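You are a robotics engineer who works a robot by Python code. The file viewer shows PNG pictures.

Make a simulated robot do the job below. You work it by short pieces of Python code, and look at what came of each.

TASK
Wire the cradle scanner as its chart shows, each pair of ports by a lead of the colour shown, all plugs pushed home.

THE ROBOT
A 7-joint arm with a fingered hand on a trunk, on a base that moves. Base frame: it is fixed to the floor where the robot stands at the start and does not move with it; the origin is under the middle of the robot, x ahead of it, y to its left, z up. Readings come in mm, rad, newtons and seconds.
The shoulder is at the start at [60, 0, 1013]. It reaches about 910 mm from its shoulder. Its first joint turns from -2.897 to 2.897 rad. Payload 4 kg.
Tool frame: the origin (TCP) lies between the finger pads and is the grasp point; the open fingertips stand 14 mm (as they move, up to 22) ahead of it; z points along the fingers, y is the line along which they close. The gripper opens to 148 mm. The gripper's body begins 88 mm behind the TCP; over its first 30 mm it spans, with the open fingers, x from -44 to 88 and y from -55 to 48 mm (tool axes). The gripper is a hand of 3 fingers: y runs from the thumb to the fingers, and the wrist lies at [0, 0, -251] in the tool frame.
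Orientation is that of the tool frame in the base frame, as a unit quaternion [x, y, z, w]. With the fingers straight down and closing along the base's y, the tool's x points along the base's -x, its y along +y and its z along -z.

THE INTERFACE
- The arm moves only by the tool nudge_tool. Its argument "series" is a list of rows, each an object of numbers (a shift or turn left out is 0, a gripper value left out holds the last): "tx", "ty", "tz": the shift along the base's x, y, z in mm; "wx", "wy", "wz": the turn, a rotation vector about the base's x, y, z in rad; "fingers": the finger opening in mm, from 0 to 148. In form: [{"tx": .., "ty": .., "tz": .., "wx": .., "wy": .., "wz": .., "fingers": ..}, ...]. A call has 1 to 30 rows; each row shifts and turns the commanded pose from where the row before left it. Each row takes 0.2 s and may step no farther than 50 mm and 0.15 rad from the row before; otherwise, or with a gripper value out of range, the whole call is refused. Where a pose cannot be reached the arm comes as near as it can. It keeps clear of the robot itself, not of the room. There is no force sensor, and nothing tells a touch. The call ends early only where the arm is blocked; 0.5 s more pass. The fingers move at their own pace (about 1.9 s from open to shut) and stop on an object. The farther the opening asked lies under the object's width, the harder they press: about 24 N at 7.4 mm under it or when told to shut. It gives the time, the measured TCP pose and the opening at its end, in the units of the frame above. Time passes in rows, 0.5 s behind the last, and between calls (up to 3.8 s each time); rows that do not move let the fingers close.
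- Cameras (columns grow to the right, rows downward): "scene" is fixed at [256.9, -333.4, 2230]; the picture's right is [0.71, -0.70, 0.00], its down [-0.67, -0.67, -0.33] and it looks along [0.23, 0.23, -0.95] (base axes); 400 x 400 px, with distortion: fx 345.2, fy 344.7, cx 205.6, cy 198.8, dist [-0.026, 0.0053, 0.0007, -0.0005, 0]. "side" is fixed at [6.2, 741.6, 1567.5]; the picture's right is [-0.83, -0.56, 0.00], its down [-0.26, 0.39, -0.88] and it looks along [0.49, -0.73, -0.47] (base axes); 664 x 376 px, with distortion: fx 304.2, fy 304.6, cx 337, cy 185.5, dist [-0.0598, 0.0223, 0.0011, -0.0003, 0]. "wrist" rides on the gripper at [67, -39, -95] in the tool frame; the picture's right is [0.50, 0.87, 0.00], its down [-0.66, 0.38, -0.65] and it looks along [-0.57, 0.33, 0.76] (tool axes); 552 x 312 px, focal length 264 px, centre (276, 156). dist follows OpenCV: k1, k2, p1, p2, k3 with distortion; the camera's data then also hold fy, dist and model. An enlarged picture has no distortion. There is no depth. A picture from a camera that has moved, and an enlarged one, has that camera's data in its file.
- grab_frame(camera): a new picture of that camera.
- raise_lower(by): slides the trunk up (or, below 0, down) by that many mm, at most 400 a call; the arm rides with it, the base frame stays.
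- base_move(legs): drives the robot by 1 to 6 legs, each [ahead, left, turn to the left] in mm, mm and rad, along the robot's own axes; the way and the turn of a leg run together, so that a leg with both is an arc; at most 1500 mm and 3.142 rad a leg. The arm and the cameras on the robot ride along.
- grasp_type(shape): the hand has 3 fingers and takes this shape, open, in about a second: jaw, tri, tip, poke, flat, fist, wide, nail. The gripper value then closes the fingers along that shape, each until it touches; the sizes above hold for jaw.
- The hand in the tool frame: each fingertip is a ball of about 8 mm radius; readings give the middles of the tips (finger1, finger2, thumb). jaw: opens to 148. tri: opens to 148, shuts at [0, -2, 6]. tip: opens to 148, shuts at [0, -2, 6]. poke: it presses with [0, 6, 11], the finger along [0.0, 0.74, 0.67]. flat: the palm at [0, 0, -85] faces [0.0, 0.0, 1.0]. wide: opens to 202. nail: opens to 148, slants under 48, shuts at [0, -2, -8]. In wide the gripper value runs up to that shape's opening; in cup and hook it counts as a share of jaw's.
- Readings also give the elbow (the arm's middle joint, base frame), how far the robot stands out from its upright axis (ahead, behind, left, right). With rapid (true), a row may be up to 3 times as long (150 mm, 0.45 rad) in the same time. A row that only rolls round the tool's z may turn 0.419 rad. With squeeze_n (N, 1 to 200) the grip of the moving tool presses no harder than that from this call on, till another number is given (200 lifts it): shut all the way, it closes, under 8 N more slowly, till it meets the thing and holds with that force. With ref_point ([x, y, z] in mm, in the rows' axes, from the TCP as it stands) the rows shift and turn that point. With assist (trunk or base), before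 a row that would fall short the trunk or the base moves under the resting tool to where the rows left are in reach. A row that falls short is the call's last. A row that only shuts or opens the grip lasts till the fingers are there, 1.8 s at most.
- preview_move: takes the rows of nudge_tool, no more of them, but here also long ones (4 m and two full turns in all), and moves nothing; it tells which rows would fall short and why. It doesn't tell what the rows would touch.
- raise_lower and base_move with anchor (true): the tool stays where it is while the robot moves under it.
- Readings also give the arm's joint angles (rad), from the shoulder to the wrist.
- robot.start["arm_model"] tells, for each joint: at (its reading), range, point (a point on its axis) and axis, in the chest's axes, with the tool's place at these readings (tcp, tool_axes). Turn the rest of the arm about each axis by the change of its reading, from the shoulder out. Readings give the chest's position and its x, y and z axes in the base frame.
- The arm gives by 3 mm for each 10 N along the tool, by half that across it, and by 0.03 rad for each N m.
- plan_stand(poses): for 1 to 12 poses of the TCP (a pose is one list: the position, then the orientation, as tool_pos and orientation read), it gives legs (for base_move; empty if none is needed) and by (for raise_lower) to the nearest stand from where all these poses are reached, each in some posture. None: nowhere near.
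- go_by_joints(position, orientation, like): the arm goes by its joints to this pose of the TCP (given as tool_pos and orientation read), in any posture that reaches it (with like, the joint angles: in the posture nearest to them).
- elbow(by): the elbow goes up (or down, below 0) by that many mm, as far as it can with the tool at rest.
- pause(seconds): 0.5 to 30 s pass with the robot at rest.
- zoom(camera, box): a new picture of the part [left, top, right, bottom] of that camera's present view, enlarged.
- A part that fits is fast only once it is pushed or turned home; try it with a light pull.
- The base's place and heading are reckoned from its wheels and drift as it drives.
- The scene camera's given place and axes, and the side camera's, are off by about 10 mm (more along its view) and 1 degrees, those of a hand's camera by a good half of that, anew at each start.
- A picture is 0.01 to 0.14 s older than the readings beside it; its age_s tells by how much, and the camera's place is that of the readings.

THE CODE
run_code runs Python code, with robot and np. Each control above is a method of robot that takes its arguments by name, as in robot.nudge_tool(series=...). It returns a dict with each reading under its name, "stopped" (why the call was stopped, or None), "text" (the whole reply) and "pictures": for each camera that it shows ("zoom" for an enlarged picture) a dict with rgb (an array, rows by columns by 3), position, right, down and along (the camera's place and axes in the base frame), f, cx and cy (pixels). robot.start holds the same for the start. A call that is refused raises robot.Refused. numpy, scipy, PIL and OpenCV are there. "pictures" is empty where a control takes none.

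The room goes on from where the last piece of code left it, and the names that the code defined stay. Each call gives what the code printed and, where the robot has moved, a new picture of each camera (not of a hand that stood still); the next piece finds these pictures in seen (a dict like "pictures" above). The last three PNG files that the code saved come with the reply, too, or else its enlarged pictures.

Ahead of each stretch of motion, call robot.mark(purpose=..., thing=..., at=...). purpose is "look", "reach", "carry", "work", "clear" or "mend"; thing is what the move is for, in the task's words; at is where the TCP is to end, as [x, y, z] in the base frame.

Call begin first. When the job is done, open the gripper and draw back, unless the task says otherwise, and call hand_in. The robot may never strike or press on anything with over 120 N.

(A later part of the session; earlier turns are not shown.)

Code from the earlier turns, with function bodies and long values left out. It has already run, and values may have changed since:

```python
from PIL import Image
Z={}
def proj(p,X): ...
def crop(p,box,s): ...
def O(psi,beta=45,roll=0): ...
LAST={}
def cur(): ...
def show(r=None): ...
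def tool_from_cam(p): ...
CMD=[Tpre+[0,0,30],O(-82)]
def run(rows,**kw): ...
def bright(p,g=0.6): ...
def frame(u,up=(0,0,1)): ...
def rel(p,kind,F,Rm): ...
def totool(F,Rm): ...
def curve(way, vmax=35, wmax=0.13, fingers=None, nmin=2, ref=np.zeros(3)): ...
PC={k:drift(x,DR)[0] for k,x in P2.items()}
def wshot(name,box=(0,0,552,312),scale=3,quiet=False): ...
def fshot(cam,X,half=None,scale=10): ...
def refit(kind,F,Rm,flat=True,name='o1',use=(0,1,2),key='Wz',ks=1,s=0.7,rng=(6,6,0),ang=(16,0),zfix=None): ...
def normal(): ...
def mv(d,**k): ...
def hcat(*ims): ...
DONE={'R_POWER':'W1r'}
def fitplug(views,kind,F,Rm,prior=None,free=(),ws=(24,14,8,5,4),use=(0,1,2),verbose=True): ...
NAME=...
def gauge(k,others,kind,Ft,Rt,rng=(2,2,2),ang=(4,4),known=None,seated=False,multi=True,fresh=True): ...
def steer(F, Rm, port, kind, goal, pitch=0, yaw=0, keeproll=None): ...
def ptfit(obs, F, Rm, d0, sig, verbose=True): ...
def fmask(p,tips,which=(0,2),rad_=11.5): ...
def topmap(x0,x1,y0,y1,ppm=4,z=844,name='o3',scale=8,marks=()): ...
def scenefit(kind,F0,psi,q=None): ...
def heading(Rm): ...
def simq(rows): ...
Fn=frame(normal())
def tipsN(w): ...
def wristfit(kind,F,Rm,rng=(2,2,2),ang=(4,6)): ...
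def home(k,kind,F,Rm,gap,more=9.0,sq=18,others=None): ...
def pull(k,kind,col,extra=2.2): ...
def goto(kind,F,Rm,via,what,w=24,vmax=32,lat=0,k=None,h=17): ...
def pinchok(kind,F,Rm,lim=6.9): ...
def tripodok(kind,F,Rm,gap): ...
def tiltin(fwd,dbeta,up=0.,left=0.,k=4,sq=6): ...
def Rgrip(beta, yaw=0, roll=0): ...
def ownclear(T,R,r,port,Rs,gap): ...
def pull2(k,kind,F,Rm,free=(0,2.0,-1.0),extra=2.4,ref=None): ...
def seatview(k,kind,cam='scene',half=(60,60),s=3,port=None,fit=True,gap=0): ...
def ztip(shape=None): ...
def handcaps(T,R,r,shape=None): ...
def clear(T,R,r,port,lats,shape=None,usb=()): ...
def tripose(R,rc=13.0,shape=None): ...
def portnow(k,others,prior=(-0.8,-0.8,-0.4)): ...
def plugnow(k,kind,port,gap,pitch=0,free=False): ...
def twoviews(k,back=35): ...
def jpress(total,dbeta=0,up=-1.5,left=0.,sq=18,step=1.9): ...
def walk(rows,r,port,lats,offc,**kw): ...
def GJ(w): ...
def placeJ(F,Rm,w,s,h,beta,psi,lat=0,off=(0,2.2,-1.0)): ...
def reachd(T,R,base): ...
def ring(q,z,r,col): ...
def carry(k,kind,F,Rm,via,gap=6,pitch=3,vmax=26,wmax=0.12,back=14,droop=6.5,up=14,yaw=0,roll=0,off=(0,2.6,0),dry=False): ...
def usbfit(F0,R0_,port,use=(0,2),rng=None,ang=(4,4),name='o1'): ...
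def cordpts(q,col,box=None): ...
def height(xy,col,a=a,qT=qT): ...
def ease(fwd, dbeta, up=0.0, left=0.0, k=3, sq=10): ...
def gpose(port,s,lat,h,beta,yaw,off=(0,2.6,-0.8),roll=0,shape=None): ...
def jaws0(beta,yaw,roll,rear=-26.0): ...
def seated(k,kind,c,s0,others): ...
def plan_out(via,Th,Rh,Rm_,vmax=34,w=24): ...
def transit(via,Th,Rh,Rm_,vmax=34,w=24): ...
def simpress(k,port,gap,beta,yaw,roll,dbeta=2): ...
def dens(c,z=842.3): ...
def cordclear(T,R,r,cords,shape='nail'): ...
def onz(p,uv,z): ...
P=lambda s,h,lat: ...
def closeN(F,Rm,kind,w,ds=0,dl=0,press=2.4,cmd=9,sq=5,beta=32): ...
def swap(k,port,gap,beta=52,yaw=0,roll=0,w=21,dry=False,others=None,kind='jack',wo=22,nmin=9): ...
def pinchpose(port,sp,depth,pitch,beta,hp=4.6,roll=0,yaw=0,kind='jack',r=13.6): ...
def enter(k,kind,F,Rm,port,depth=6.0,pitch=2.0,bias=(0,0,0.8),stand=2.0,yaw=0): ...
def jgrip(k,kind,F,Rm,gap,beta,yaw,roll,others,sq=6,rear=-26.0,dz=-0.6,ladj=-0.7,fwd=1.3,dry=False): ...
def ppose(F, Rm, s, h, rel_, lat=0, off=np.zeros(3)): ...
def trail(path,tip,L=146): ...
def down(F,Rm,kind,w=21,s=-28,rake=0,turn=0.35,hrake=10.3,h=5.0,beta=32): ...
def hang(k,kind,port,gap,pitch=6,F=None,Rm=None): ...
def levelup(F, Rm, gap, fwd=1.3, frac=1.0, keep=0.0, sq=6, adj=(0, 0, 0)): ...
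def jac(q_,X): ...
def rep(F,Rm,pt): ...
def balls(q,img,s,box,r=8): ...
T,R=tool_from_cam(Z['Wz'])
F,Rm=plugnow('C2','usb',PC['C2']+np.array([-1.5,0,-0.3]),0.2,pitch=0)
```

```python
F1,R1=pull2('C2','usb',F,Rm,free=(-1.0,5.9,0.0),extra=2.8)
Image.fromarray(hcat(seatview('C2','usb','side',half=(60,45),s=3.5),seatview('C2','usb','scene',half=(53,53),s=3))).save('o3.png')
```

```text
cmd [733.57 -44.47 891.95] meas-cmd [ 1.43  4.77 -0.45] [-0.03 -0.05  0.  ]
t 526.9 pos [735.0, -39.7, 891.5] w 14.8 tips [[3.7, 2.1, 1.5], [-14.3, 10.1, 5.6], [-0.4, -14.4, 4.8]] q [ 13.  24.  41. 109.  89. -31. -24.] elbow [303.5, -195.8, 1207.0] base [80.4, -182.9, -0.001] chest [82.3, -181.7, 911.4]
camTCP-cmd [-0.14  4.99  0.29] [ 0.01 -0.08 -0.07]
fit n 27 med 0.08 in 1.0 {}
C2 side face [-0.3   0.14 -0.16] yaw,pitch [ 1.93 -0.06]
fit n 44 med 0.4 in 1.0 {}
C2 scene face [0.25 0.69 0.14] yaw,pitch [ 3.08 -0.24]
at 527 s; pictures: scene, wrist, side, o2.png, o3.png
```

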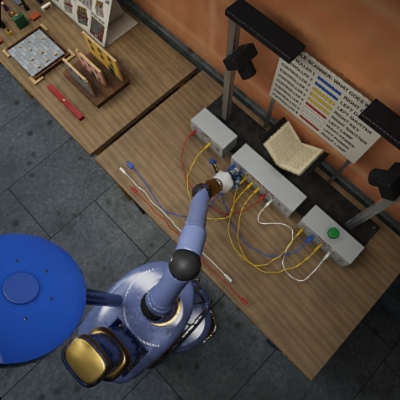

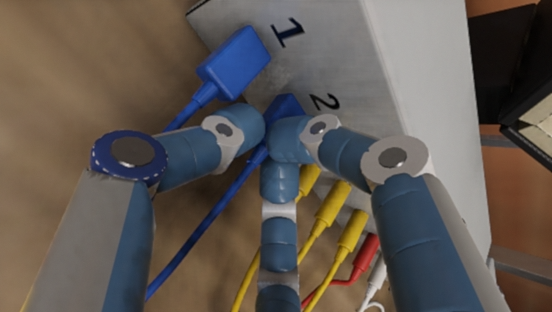

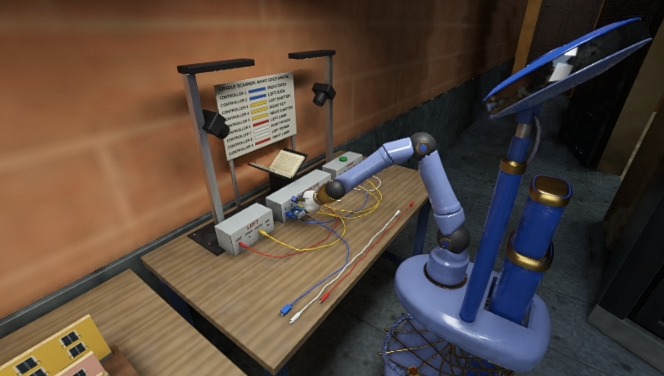

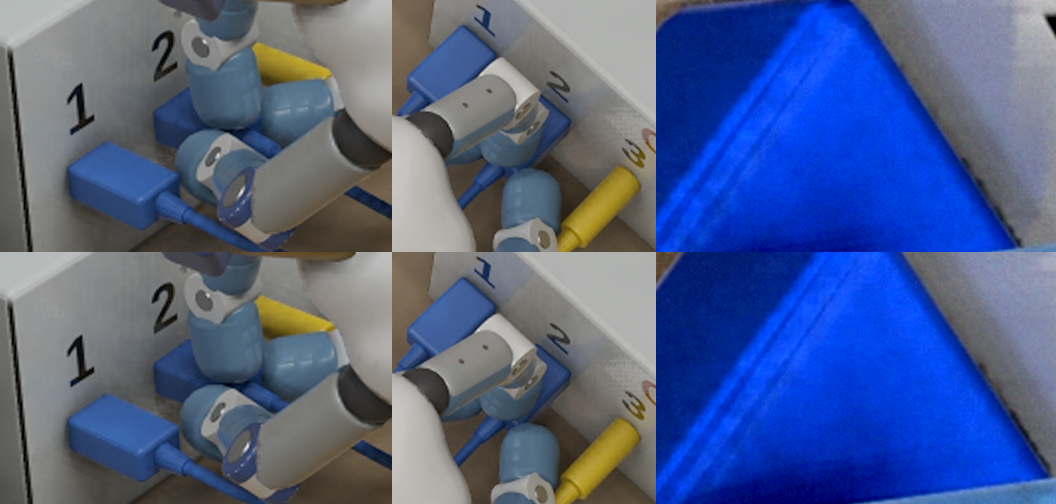

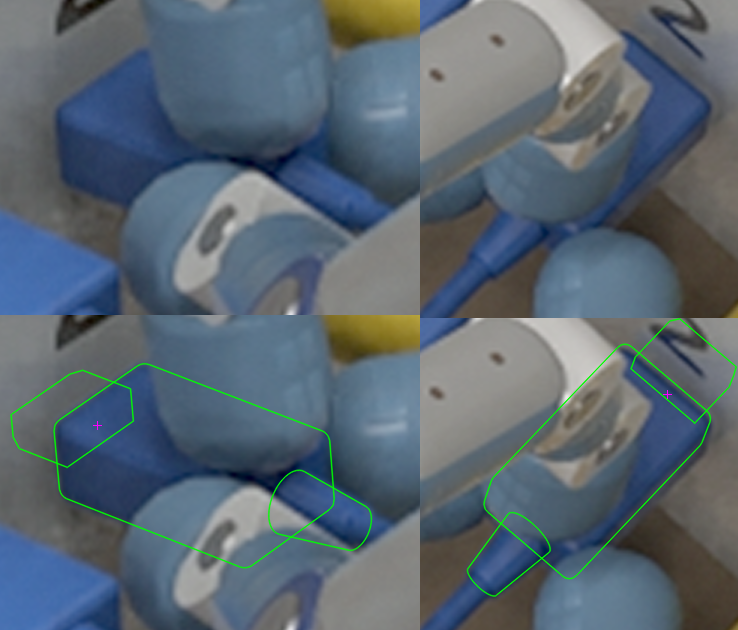

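```python
DONE['C2']='B2r'
_=topmap(350,790,-120,430,2.0)
```

```text
at 527 s; pictures: o3.png
```

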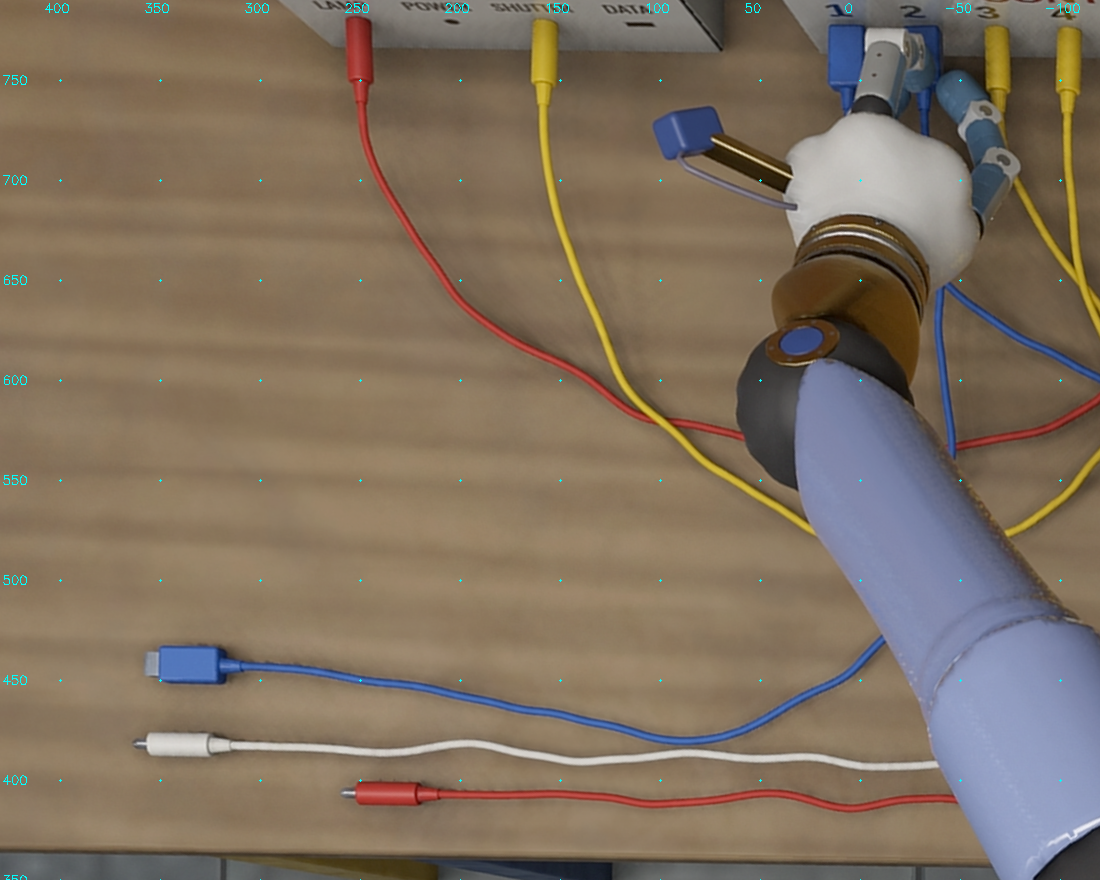

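```python
Fs,Rs=scenefit('usb',np.array([458,348.]),90)
Fw,Rw_=scenefit('barrel',np.array([418,353.]),90)
psi=heading(Rs)
Th,Rh=placeJ(Fs,Rs,27,-29,17,45,psi,lat=0,off=(-1.5,2.5,-1))
T0,R0=CMD[0].copy(),CMD[1].copy(); zt=R0[:,2]
way=[(T0-zt*22+[0,0,3],R0),(np.array([660,-10,945.]),O(12,44)),(np.array([540,170,935.]),O(62,42)),(Th+[4,-22,22],Rh),(Th,Rh)]
rows=[mv((0.6,0,0.2),fingers=23)]; keep=CMD[0]; CMD[0]=CMD[0]+Fn@np.array([0.6,0,0.2]); r2=curve(way,vmax=36,wmax=0.13); CMD[0]=keep
r2[3]['fingers']=27; rows+=r2
q=simq(rows); print(len(rows)); print(q[::3].round(0)); print(np.abs(np.diff(q,axis=0)).max(0).round(1)); print(robot.preview_move(series=rows[:30])['text'])
print([np.round([w['tx'],w['ty'],w['tz']]).tolist() for w in rows[:5]])
```

```text
fit n 67 med 0.3 in 0.99 {}
F [458.13 350.38 845.6 ] psi 88.2
fit n 63 med 0.6 in 0.98 {}
F [418.08 354.25 845.59] psi 88.9
17
[[  14.   24.   41.  109.   89.  -30.  -25.]
 [  31.   11.   57.  112.  131.  -24.  -69.]
 [  52.   12.   84.  116.  154.  -21. -104.]
 [  41.   24.   87.  114.  150.  -25. -115.]
 [  25.   34.   84.  110.  146.  -27. -123.]
 [   7.   46.   77.  103.  141.  -27. -130.]]
[ 9.4  6.  10.   2.9 21.   4.6 23.1]
every row is in reach
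fingertips at the last pose, as now bent (base frame): [[457.0, 332.0, 876.0], [473.0, 327.0, 865.0], [444.0, 327.0, 865.0]]
[[1.0, -0.0, 0.0], [-13.0, 0.0, 12.0], [-27.0, 8.0, 22.0], [-27.0, 20.0, 17.0], [-22.0, 20.0, 1.0]]
at 527 s; pictures: scene, wrist, side
```

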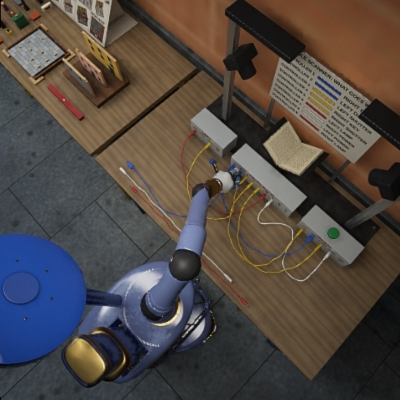

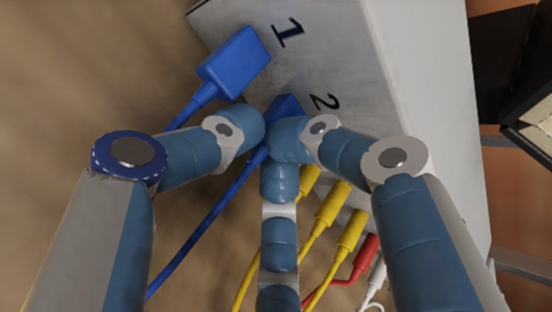

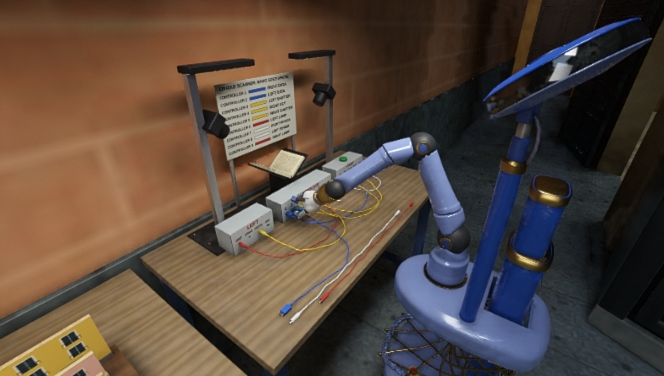

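```python
k='L_DATA'; kind='usb'; THING='blue lead plug'
robot.mark(purpose='clear',thing='blue lead plug in '+NAME['C2'],at=(T0-zt*22).tolist())
r2=curve(way,vmax=32,wmax=0.11); r2[3]['fingers']=27
run([dict(fingers=23)]+r2[:2])
robot.mark(purpose='reach',thing='other plug of the blue lead',at=Th.tolist())
run(r2[2:]); show()
wshot('Wz',(160,60,400,220),6)
F,Rm=refit('usb',Fs,Rs,rng=(4,4,0),ang=(4,0),zfix=845.6)
for kk in ('C1','C2','C3'):
    for cam in ('scene','side'):
        try: _=seatview(kk,'usb' if kk!='C3' else 'jack',cam)
        except Exception as e: print(kk,cam,'hidden')
```

```text
cmd [698.41 -38.58 923.71] meas-cmd [-4.01  7.08 -3.01] [-0.07 -0.22 -0.05]
cmd [458.82 322.14 875.34] meas-cmd [-1.02 10.46 -0.54] [-0.21 -0.01 -0.04]
t 532.1 pos [457.8, 332.6, 874.8] w 27.0 tips [[19.0, 11.4, 6.2], [-18.3, 10.8, 5.8], [-0.2, -20.9, 6.4]] q [   3.   51.   78.  100.  129.  -30. -121.] elbow [407.4, -163.1, 1118.1] base [80.3, -182.9, -0.001] chest [82.3, -181.9, 912.4]
camTCP-cmd [-0.65 10.24  0.46] [-0.27 -0.11 -0.21]
fit n 141 med 0.95 in 0.67 {}
F [461.83 349.47 846.19] u [ 0.04  1.   -0.  ] psi 87.6
[[  2.77   2.72  40.81]
 [-20.5  -15.59  18.13]
 [-20.42  20.91  17.5 ]]
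fit n 77 med 0.37 in 1.0 {}
C1 scene face [-0.07 -0.14 -0.02] yaw,pitch [ 0.61 -0.07]
fit n 68 med 0.07 in 1.0 {}
C1 side face [-0.65  0.01  0.03] yaw,pitch [-0.72  0.41]
fit n 78 med 0.28 in 1.0 {}
C2 scene face [-0.11  0.2   0.06] yaw,pitch [-0.99 -0.38]
fit n 70 med 0.05 in 1.0 {}
C2 side face [-0.4   0.22 -0.22] yaw,pitch [-1.2 -0.5]
fit n 77 med 0.31 in 1.0 {}
C3 scene face [ 0.14 -0.34 -0.09] yaw,pitch [ 2.07 -0.16]
fit n 68 med 0.06 in 0.99 {}
C3 side face [-0.32 -0.02  0.02] yaw,pitch [ 0.35 -0.34]
at 532 s; pictures: scene, wrist, side, o1.png
```

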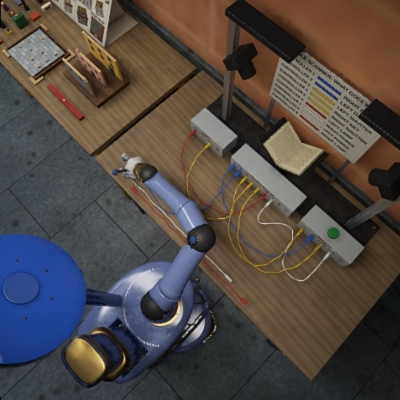

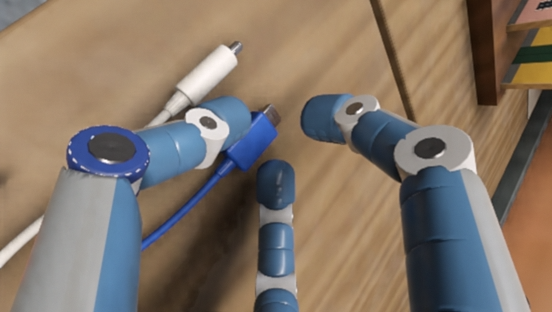

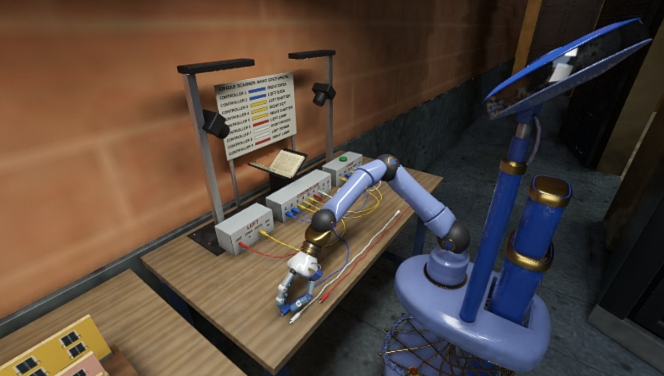

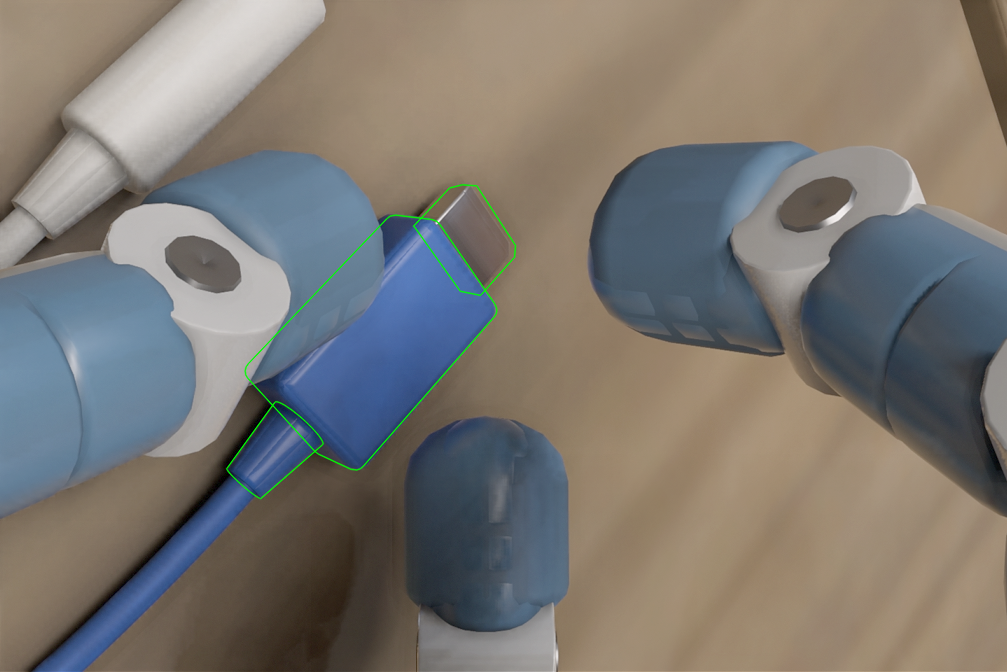

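```python
F_b,R_b=refit('usb',F,Rm,rng=None,zfix=None,name=None)
F,Rm=refit('usb',F,Rm,rng=None,zfix=845.6,name=None)
T,R=tool_from_cam(Z['Wz']); offc=T-CMD[0]
Tg,Rg=placeJ(F,Rm,27,-28.6,2.4,45,heading(Rm),lat=0,off=offc)
print(Tg-CMD[0])
rows=curve([((Tg+CMD[0])/2+[0,-2,2],Rg),(Tg,Rg)],vmax=6)
robot.mark(purpose='reach',thing='other plug of the blue lead',at=Tg.tolist())
run(rows); show(); wshot('Wz',(160,60,400,220),6)
F,Rm=refit('usb',F,Rm,rng=(2,2,0),ang=(2,0),zfix=845.6)
```

```text
fit n 142 med 0.97 in 0.7 {}
F [461.55 349.38 846.59] u [ 0.04  1.   -0.  ] psi 87.7
[[  2.88   2.45  40.41]
 [-20.42 -15.83  17.72]
 [-20.29  20.67  17.1 ]]
fit n 141 med 0.97 in 0.61 {}
F [461.82 349.47 846.18] u [ 0.04  1.   -0.  ] psi 87.7
[[  2.77   2.72  40.82]
 [-20.51 -15.59  18.13]
 [-20.42  20.91  17.51]]
[  2.62  -8.24 -15.41]
cmd [461.44 313.91 859.94] meas-cmd [-2.24  7.59  0.66] [ 0.06 -0.09 -0.04]
t 533.6 pos [459.2, 321.5, 860.6] w 27.3 tips [[19.0, 11.4, 6.2], [-18.3, 10.8, 5.8], [-0.1, -20.4, 5.1]] q [   5.   51.   77.  103.  127.  -27. -120.] elbow [406.4, -170.2, 1118.7] base [80.2, -182.9, -0.001] chest [82.1, -182.0, 912.5]
camTCP-cmd [-2.49  6.03  0.51] [ 0.05 -0.06 -0.24]
fit n 151 med 0.91 in 0.7 {}
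F [459.48 348.8  847.12] u [ 0.03  1.   -0.  ] psi 88.3
[[ -8.95  -1.    24.59]
 [-32.43 -18.81   1.71]
 [-32.28  17.32   2.29]]
at 534 s; pictures: scene, wrist, side, o1.png
```

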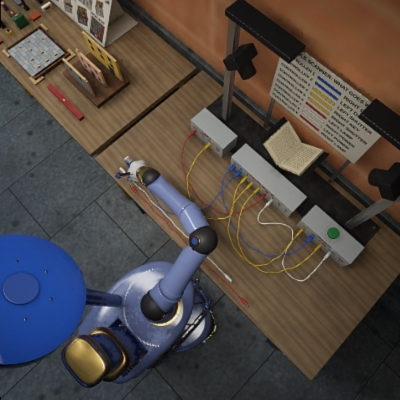

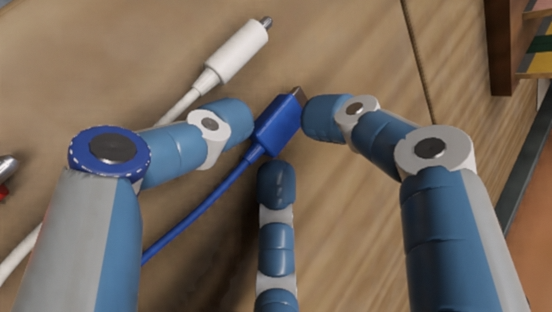

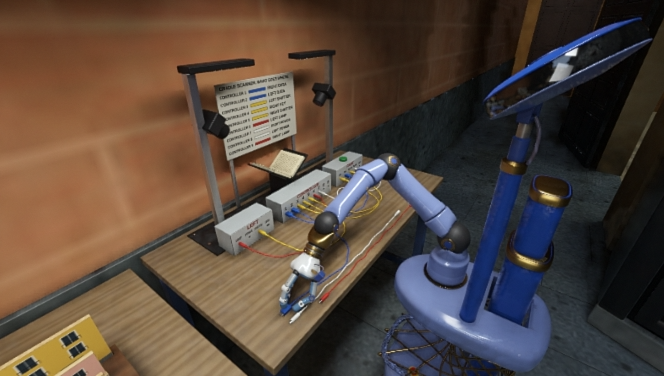

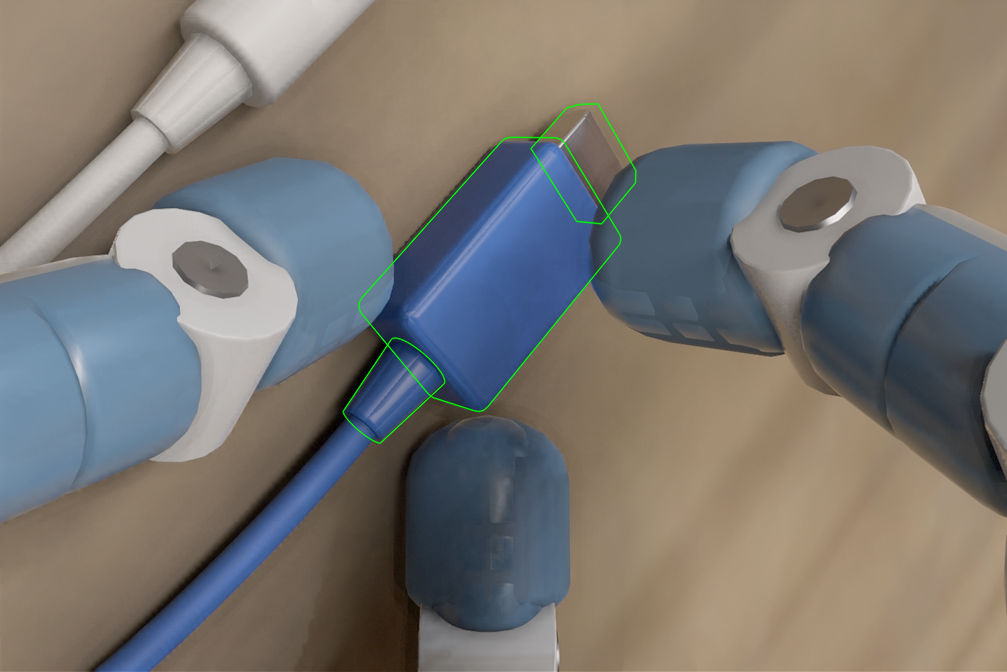

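```python
A=frame(Rm[:,0]); d=A@np.array([4.2,0.6,0.2])
run([dict(zip(('tx','ty','tz'),map(float,d*f))) for f in(0.5,0.5)]); show(); wshot('Wz',(160,60,400,220),6)
F,Rm=refit('usb',F,Rm,rng=(2,2,0),ang=(2,0),zfix=None)
```

```text
cmd [460.96 318.12 860.12] meas-cmd [-1.76  3.98  0.08] [-0.18 -0.14 -0.28]
t 534.5 pos [459.2, 322.1, 860.2] w 27.8 tips [[19.0, 11.4, 6.2], [-18.3, 10.8, 5.8], [-0.1, -20.8, 5.8]] q [   4.   51.   77.  103.  127.  -27. -120.] elbow [410.9, -166.6, 1117.5] base [80.3, -182.9, -0.001] chest [82.3, -182.2, 912.3]
camTCP-cmd [-1.55  3.34  1.16] [-0.12  0.08 -0.23]
fit n 152 med 0.52 in 0.7 {}
F [458.95 348.08 848.64] u [ 0.02  1.   -0.  ] psi 88.6
[[ -6.56  -1.91  23.87]
 [-30.29 -19.52   1.1 ]
 [-29.55  16.94   1.12]]
at 534 s; pictures: scene, wrist, side, o1.png
```

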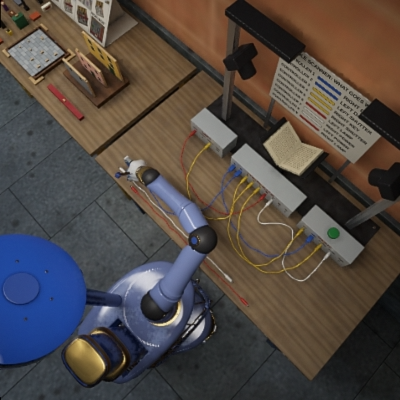

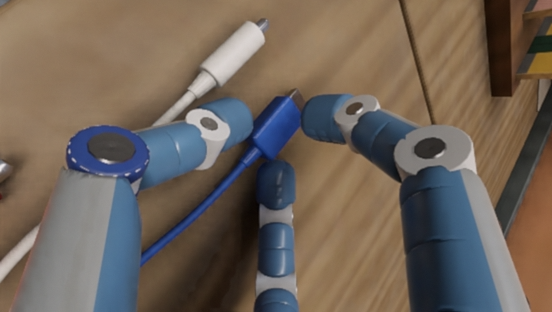

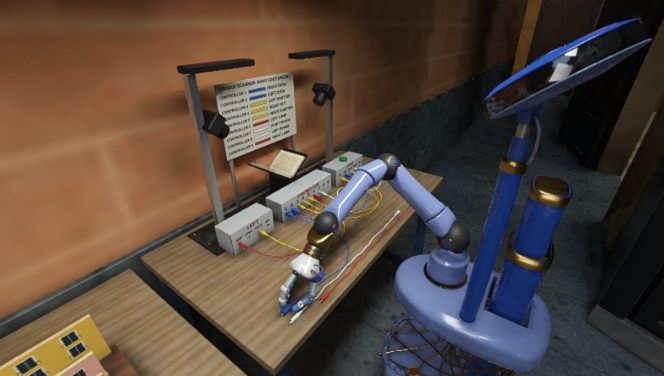

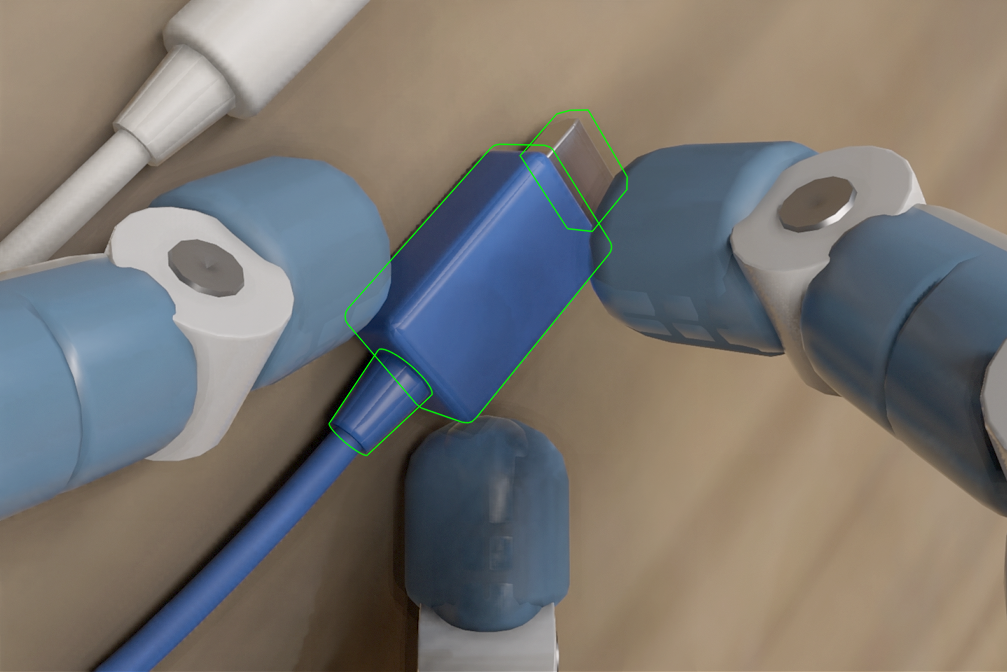

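```python
p=Z['Wz']
Image.fromarray(crop(bright(p,0.7),(450,120,950,700),1.6)['rgb']).save('o1.png')
obs=[(p,np.array([540,157.])/0.7,lambda d:(-0.5,8.0,5.1),3),(p,np.array([466,411.])/0.7,lambda d:(-29.2,-8.1,5.1),3),(p,np.array([398,333.])/0.7,lambda d:(-29.2,8.1,5.1),3),(p,np.array([349,438.])/0.7,lambda d:(-39.6,0,0),2),(p,np.array([578,122.])/0.7,lambda d:(9,5.4,1.7),3)]
Fp,Rp,_=ptfit(obs,F,Rm,{},{}); print(Fp,Rp[:,0]); print(rel(p,'usb',Fp,Rp))
F,Rm=fitplug([(p,fmask(p,LAST['fingertips']),1)],'usb',Fp,frame(Rp[:,0]*[1,1,0]),prior=lambda F,R:[R[2,0]*300,R[2,1]*300,(F[2]-846.2)*8],ws=(6,4,4)); print(F,rel(p,'usb',F,Rm))
```

```text
[[0.3, 0.2], [-0.0, 0.8], [-0.2, -0.1], [0.5, -0.7], [-0.2, -0.2]]
[463.08 350.78 841.04] [0.01 1.   0.  ]
[[ -9.27   2.33  31.48]
 [-33.37 -14.83   8.76]
 [-31.96  21.61   8.78]]
fit n 151 med 1.64 in 0.38 {}
[460.3  349.36 846.65] [[ -7.96  -0.65  25.83]
 [-31.5  -18.41   2.98]
 [-31.01  18.05   3.  ]]
at 534 s; pictures: o1.png
```

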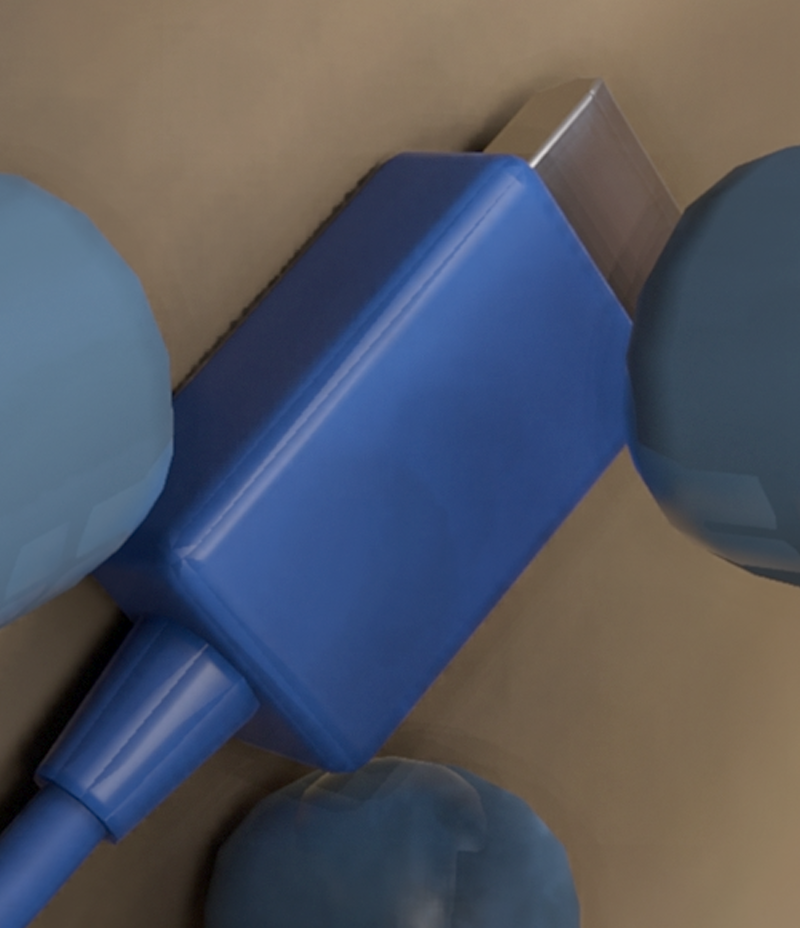

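```python
A=frame(Rm[:,0]); d=A@np.array([3.0,0.1,0.3])
rows=[dict(zip(('tx','ty','tz'),map(float,d*f))) for f in(0.5,0.5)]+[dict(fingers=13,tz=-0.8),dict(tz=-0.8),dict(tz=-0.8),dict(tz=-0.5),{}]
run(rows,squeeze_n=7); show(); wshot('Wz',(160,60,400,220),6)
F,Rm=refit('usb',F,Rm,rng=(3,2,0),ang=(4,0),zfix=846.2,use=(0,1,2))
```

```text
cmd [460.96 321.13 857.5 ] meas-cmd [-1.96  5.37  0.5 ] [ 0.02 -0.01 -0.22]
t 536.9 pos [459.0, 326.5, 858.0] w 19.4 tips [[7.8, 4.1, 1.7], [-14.2, 10.7, 4.9], [0.8, -15.0, 4.3]] q [   3.   51.   76.  103.  127.  -27. -119.] elbow [410.7, -164.5, 1119.5] base [80.3, -182.9, -0.001] chest [82.0, -182.0, 912.4]
camTCP-cmd [-2.95  5.31  1.58] [ 0.11  0.03 -0.24]
fit n 119 med 0.44 in 0.79 {}
F [460.11 352.09 845.79] u [ 0.01  1.   -0.  ] psi 89.4
[[-18.27   1.92  18.31]
 [-27.68 -14.48   4.88]
 [-26.98  15.27   5.42]]
at 537 s; pictures: scene, wrist, side, o1.png
```

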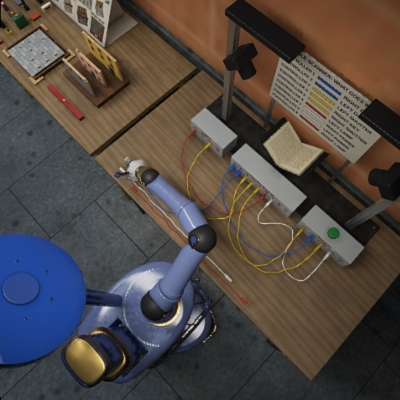

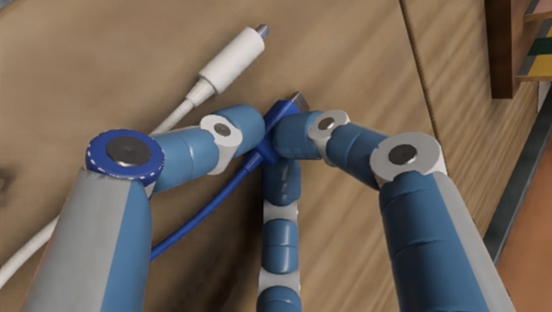

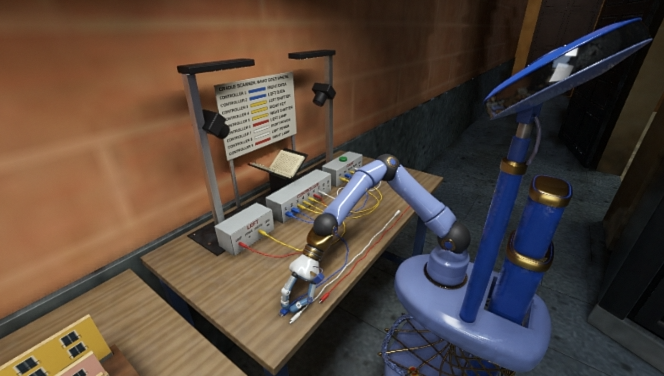

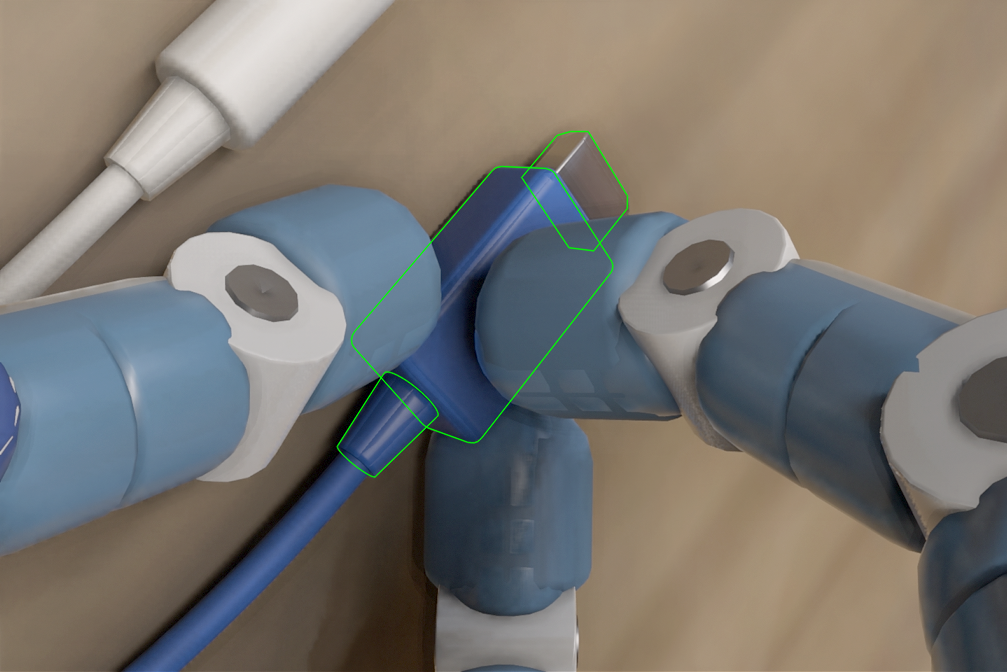

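```python
run([dict(tz=-1.6),dict(tz=-1.4),dict(tz=-1.2)]); show(); wshot('Wz',(160,60,400,220),6)
F,Rm=refit('usb',F,Rm,rng=(2,2,0),ang=(2,0),zfix=846.2,use=(0,1,2))
```

```text
cmd [460.96 321.13 853.3 ] meas-cmd [-2.06  5.77  4.1 ] [ 0.19  0.16 -0.11]
t 537.8 pos [458.9, 326.9, 857.4] w 20.0 tips [[7.8, 4.1, 1.7], [-14.2, 10.7, 4.9], [-0.3, -13.6, 4.1]] q [   3.   51.   76.  103.  127.  -26. -119.] elbow [411.6, -160.5, 1113.0] base [80.2, -182.9, -0.001] chest [80.9, -182.7, 911.6]
camTCP-cmd [-3.    5.93  4.72] [ 0.1   0.08 -0.13]
fit n 116 med 0.91 in 0.76 {}
F [460.01 352.19 845.08] u [-0.  1. -0.] psi 90.0
[[-17.75   2.08  17.94]
 [-27.29 -14.22   4.47]
 [-26.72  13.77   5.  ]]
at 538 s; pictures: scene, wrist, side, o1.png
```

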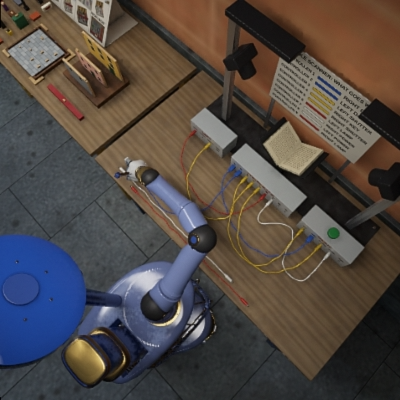

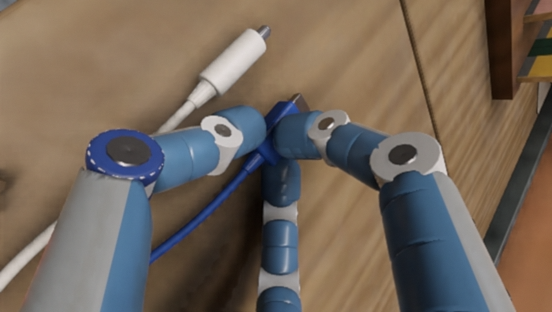

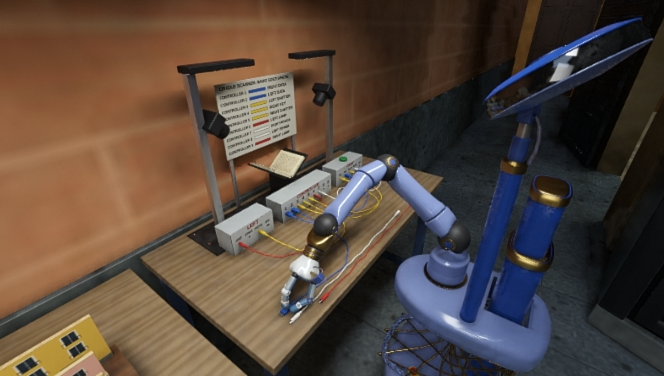

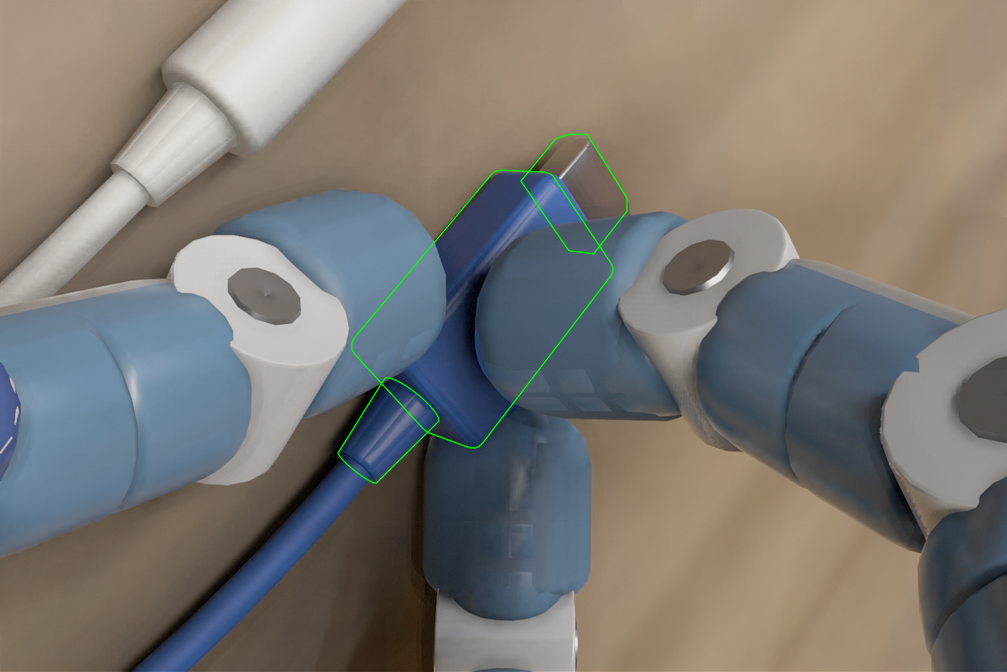

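```python
F[2]=846.0
CMDz=CMD[0].copy()
via=[((495,355,895),O(78,45)),((600,275,908),O(40,45)),((690,135,903),O(8,45))]
rows=carry(k,kind,F+[0,0,0],Rm,via,gap=6.5,pitch=0,droop=0,up=18,off=(-1,6,-1.0),vmax=27,wmax=0.115,dry=True)
print(simq(rows)[::3].round(0))
Ft,Rt=carry(k,kind,F,Rm,via,gap=6.5,pitch=0,droop=0,up=18,off=(-1,6,-1.0),vmax=27,wmax=0.115)
F,Rm,port,e=gauge(k,['L_POWER'],kind,Ft,Rt,rng=(2,2,2),ang=(4,4))
```

```text
20 rows; beta 45.2 q [[-12.0, 23.0, 44.0, 101.0, 120.0, -28.0, -61.0], [-16.0, 32.0, 28.0, 89.0, 112.0, -44.0, -37.0]] max step 7.8
[[   4.   52.   77.  103.  127.  -27. -120.]
 [   4.   44.   76.   99.  129.  -29. -111.]
 [  -2.   31.   62.  100.  127.  -25.  -88.]
 [ -11.   24.   47.  101.  121.  -27.  -66.]
 [ -13.   21.   39.  102.  117.  -31.  -52.]
 [ -14.   22.   33.  100.  115.  -38.  -42.]
 [ -16.   30.   28.   91.  112.  -44.  -35.]]
20 rows; beta 45.2 q [[-12.0, 23.0, 44.0, 101.0, 120.0, -28.0, -61.0], [-16.0, 32.0, 28.0, 89.0, 112.0, -44.0, -37.0]] max step 7.8
cmd [725.94  94.66 893.15] meas-cmd [ 1.16  6.24 -3.25] [-0.12 -0.09 -0.32]
t 542.4 pos [727.1, 100.9, 889.9] w 18.9 tips [[11.7, 6.6, 4.7], [-16.3, 9.0, 4.5], [-0.1, -16.8, 5.8]] q [-17.  32.  27.  88. 112. -44. -37.] elbow [332.9, -105.6, 1177.1] base [80.3, -182.9, -0.001] chest [81.0, -181.3, 911.0]
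camTCP-cmd [ 0.09  5.15 -1.81] [-0.03 -0.16 -0.17]
   L_DATA q 1.0 grow -0.04 on z [ 0.46 -0.23  0.  ] 
fit n 117 med 0.7 in 0.68 {}
wrist TIP (in,left,up) [-7.62 -3.43 -4.63] yaw,pitch [-6.83 -1.86] roll 0.2
fit n 196 med 0.48 in 0.78 {}
three TIP (in,left,up) [-7.41 -3.42 -4.85] yaw,pitch [-5.93 -0.96] roll -1.0
shift [ 0.28 -0.06  0.25] in tool [ 4.68  4.91 28.81] [0.57 0.39 0.72]
[[-12.77   1.31  21.65]
 [-27.87 -15.66   5.11]
 [-27.9   14.83   5.04]]
at 542 s; pictures: scene, wrist, side, o2.png, o1.png
```

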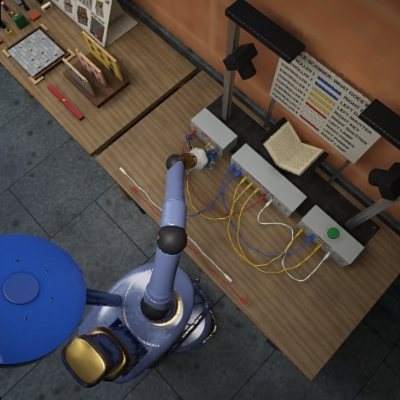

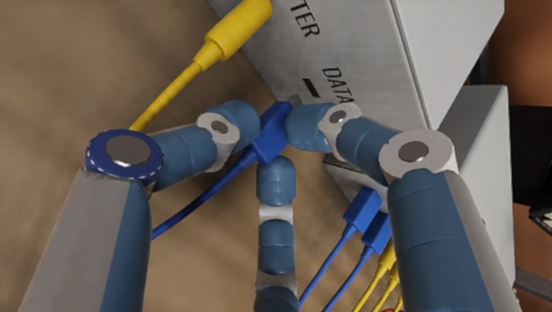

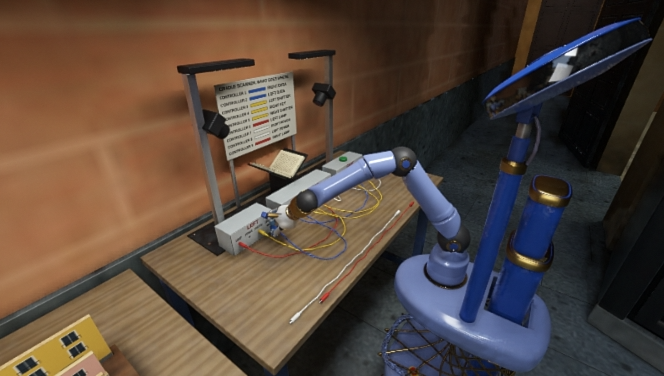

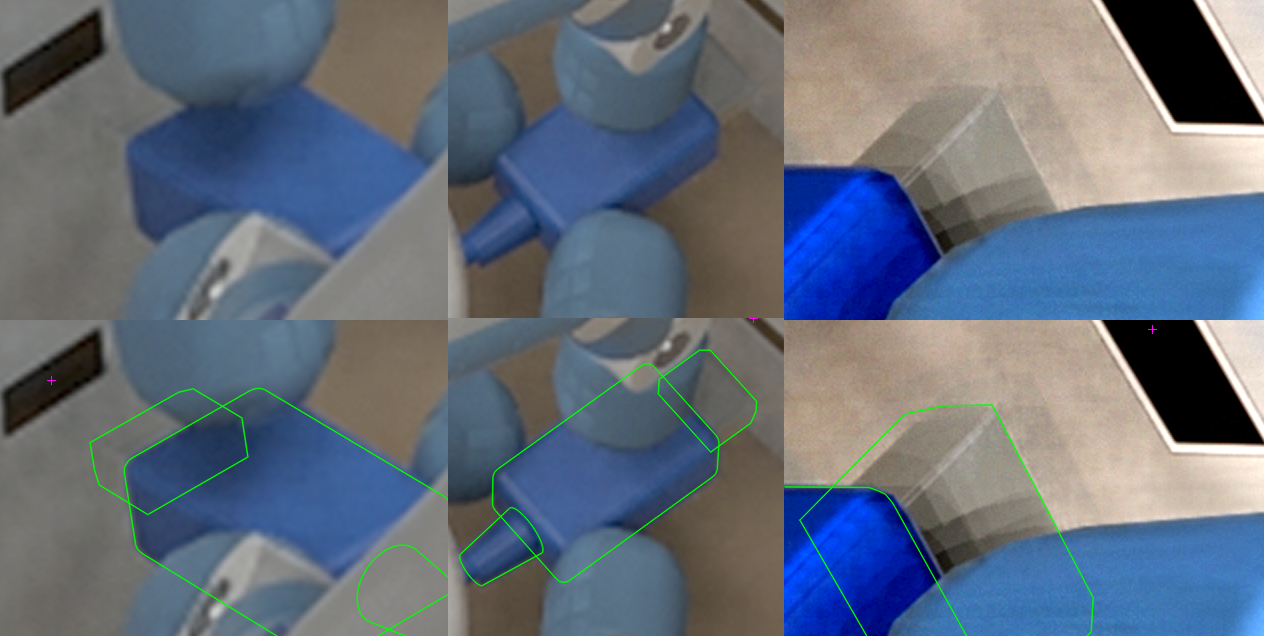

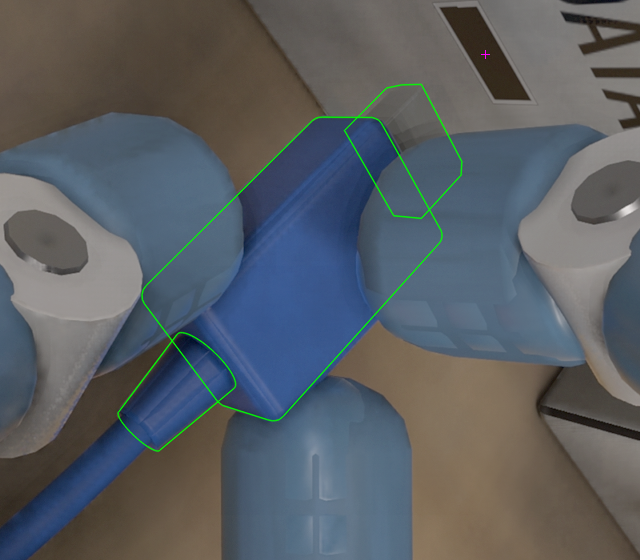

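```python
Ft,Rt=totool(F,Rm)
P_,R_,tip_t=steer(F,Rm,port,'usb',(-2.6,0,0.3),pitch=0.6,yaw=0.3)
rows=curve([(P_-normal()*2.2,R_),(P_,R_)],vmax=3.5,wmax=0.05,ref=tip_t)
robot.mark(purpose='carry',thing='blue lead plug to '+NAME[k],at=(P_-R_@tip_t).tolist())
run(rows); show()
F,Rm,port,e=gauge(k,['L_POWER'],kind,Ft,Rt,rng=(1.5,1.5,1.5),ang=(2,4))
```

```text
cmd [730.1   94.04 897.37] meas-cmd [-0.2   5.56 -2.27] [ 0.21 -0.04 -0.32]
t 543.5 pos [729.9, 99.6, 895.1] w 18.9 tips [[11.7, 6.6, 4.7], [-16.3, 9.0, 4.5], [-0.1, -16.8, 5.8]] q [-14.  30.  28.  92. 111. -36. -39.] elbow [325.4, -120.5, 1187.1] base [80.3, -182.9, -0.001] chest [81.1, -181.3, 911.0]
camTCP-cmd [-0.61  7.32 -0.99] [ 0.2   0.12 -0.36]
   L_DATA q 0.78 grow -0.13 on z [1.28 3.51 0.  ] DROP
Traceback (most recent call last):
  File "code375", line 6, in <module>
    F,Rm,port,e=gauge(k,['L_POWER'],kind,Ft,Rt,rng=(1.5,1.5,1.5),ang=(2,4))
                ~~~~~^^^^^^^^^^^^^^^^^^^^^^^^^^^^^^^^^^^^^^^^^^^^^^^^^^^^^^
  File "code70", line 47, in gauge
    sh,fun=shiftfit(rs_,prior=known,key=k); port=PC[k]+sh
           ~~~~~~~~^^^^^^^^^^^^^^^^^^^^^^^
  File "code70", line 24, in shiftfit
    if not rs_: return prior[0],np.zeros(1)
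                       ~~~~~^^^
TypeError: 'NoneType' object is not subscriptable
at 543 s; pictures: scene, wrist, side, 4834_zoom.png, 4835_zoom.png, 4836_zoom.png
```

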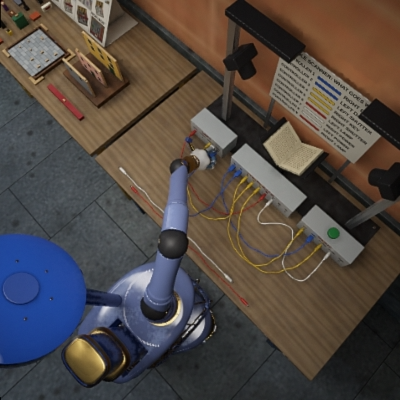

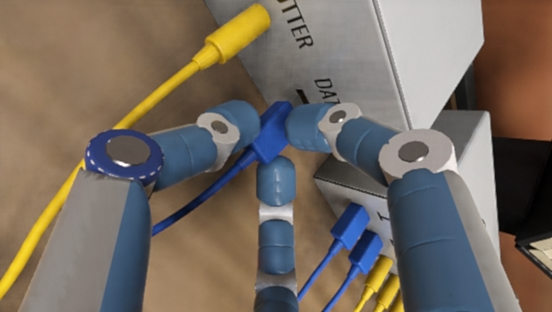

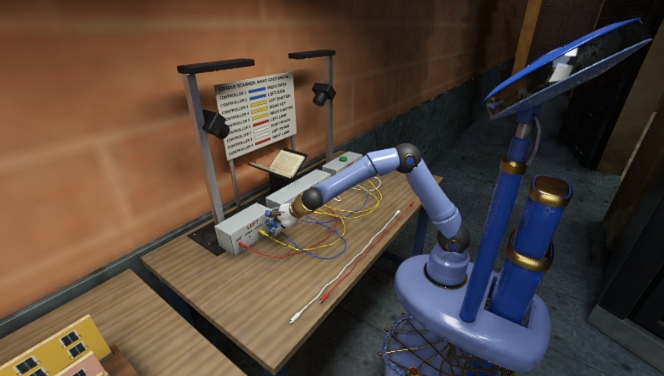

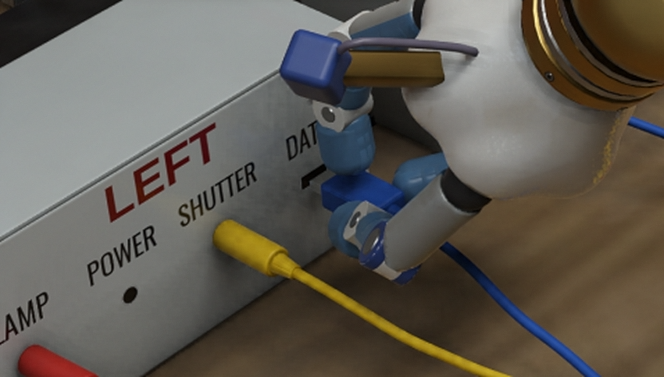

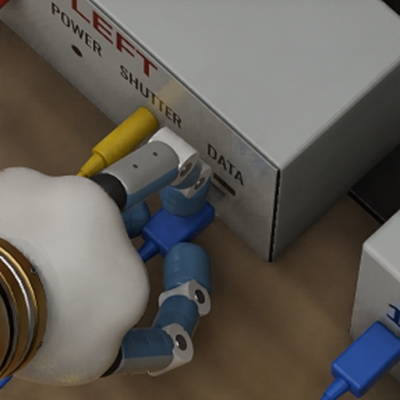

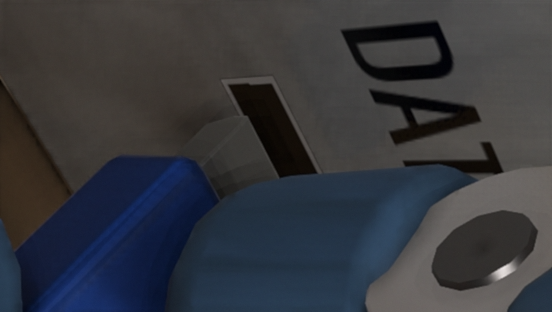

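```python
p=Z['Wz']; c=proj(p,PC[k]); print(c)
bx=(int(c[0])-160,int(c[1])-130,int(c[0])+80,int(c[1])+110)
q=crop(p,bx,4); g=q['rgb'].astype(float); lo,hi=np.percentile(g,[3,99]); im=(np.clip((g-lo)/(hi-lo),0,1)**0.8*255).astype(np.uint8)
Image.fromarray(im).save('o1.png'); print(bx)
b=fshot('scene',PC[k]+[-10,0,0],half=(8,8),scale=32); a=fshot('side',PC[k]+[-8,0,0],half=(9,8),scale=32)
Image.fromarray(hcat(bright(b,0.8)['rgb'],bright(a,0.8)['rgb'])).save('o3.png')
```

```text
[860.29 250.89]
(700, 120, 940, 360)
at 543 s; pictures: o1.png, o3.png
```

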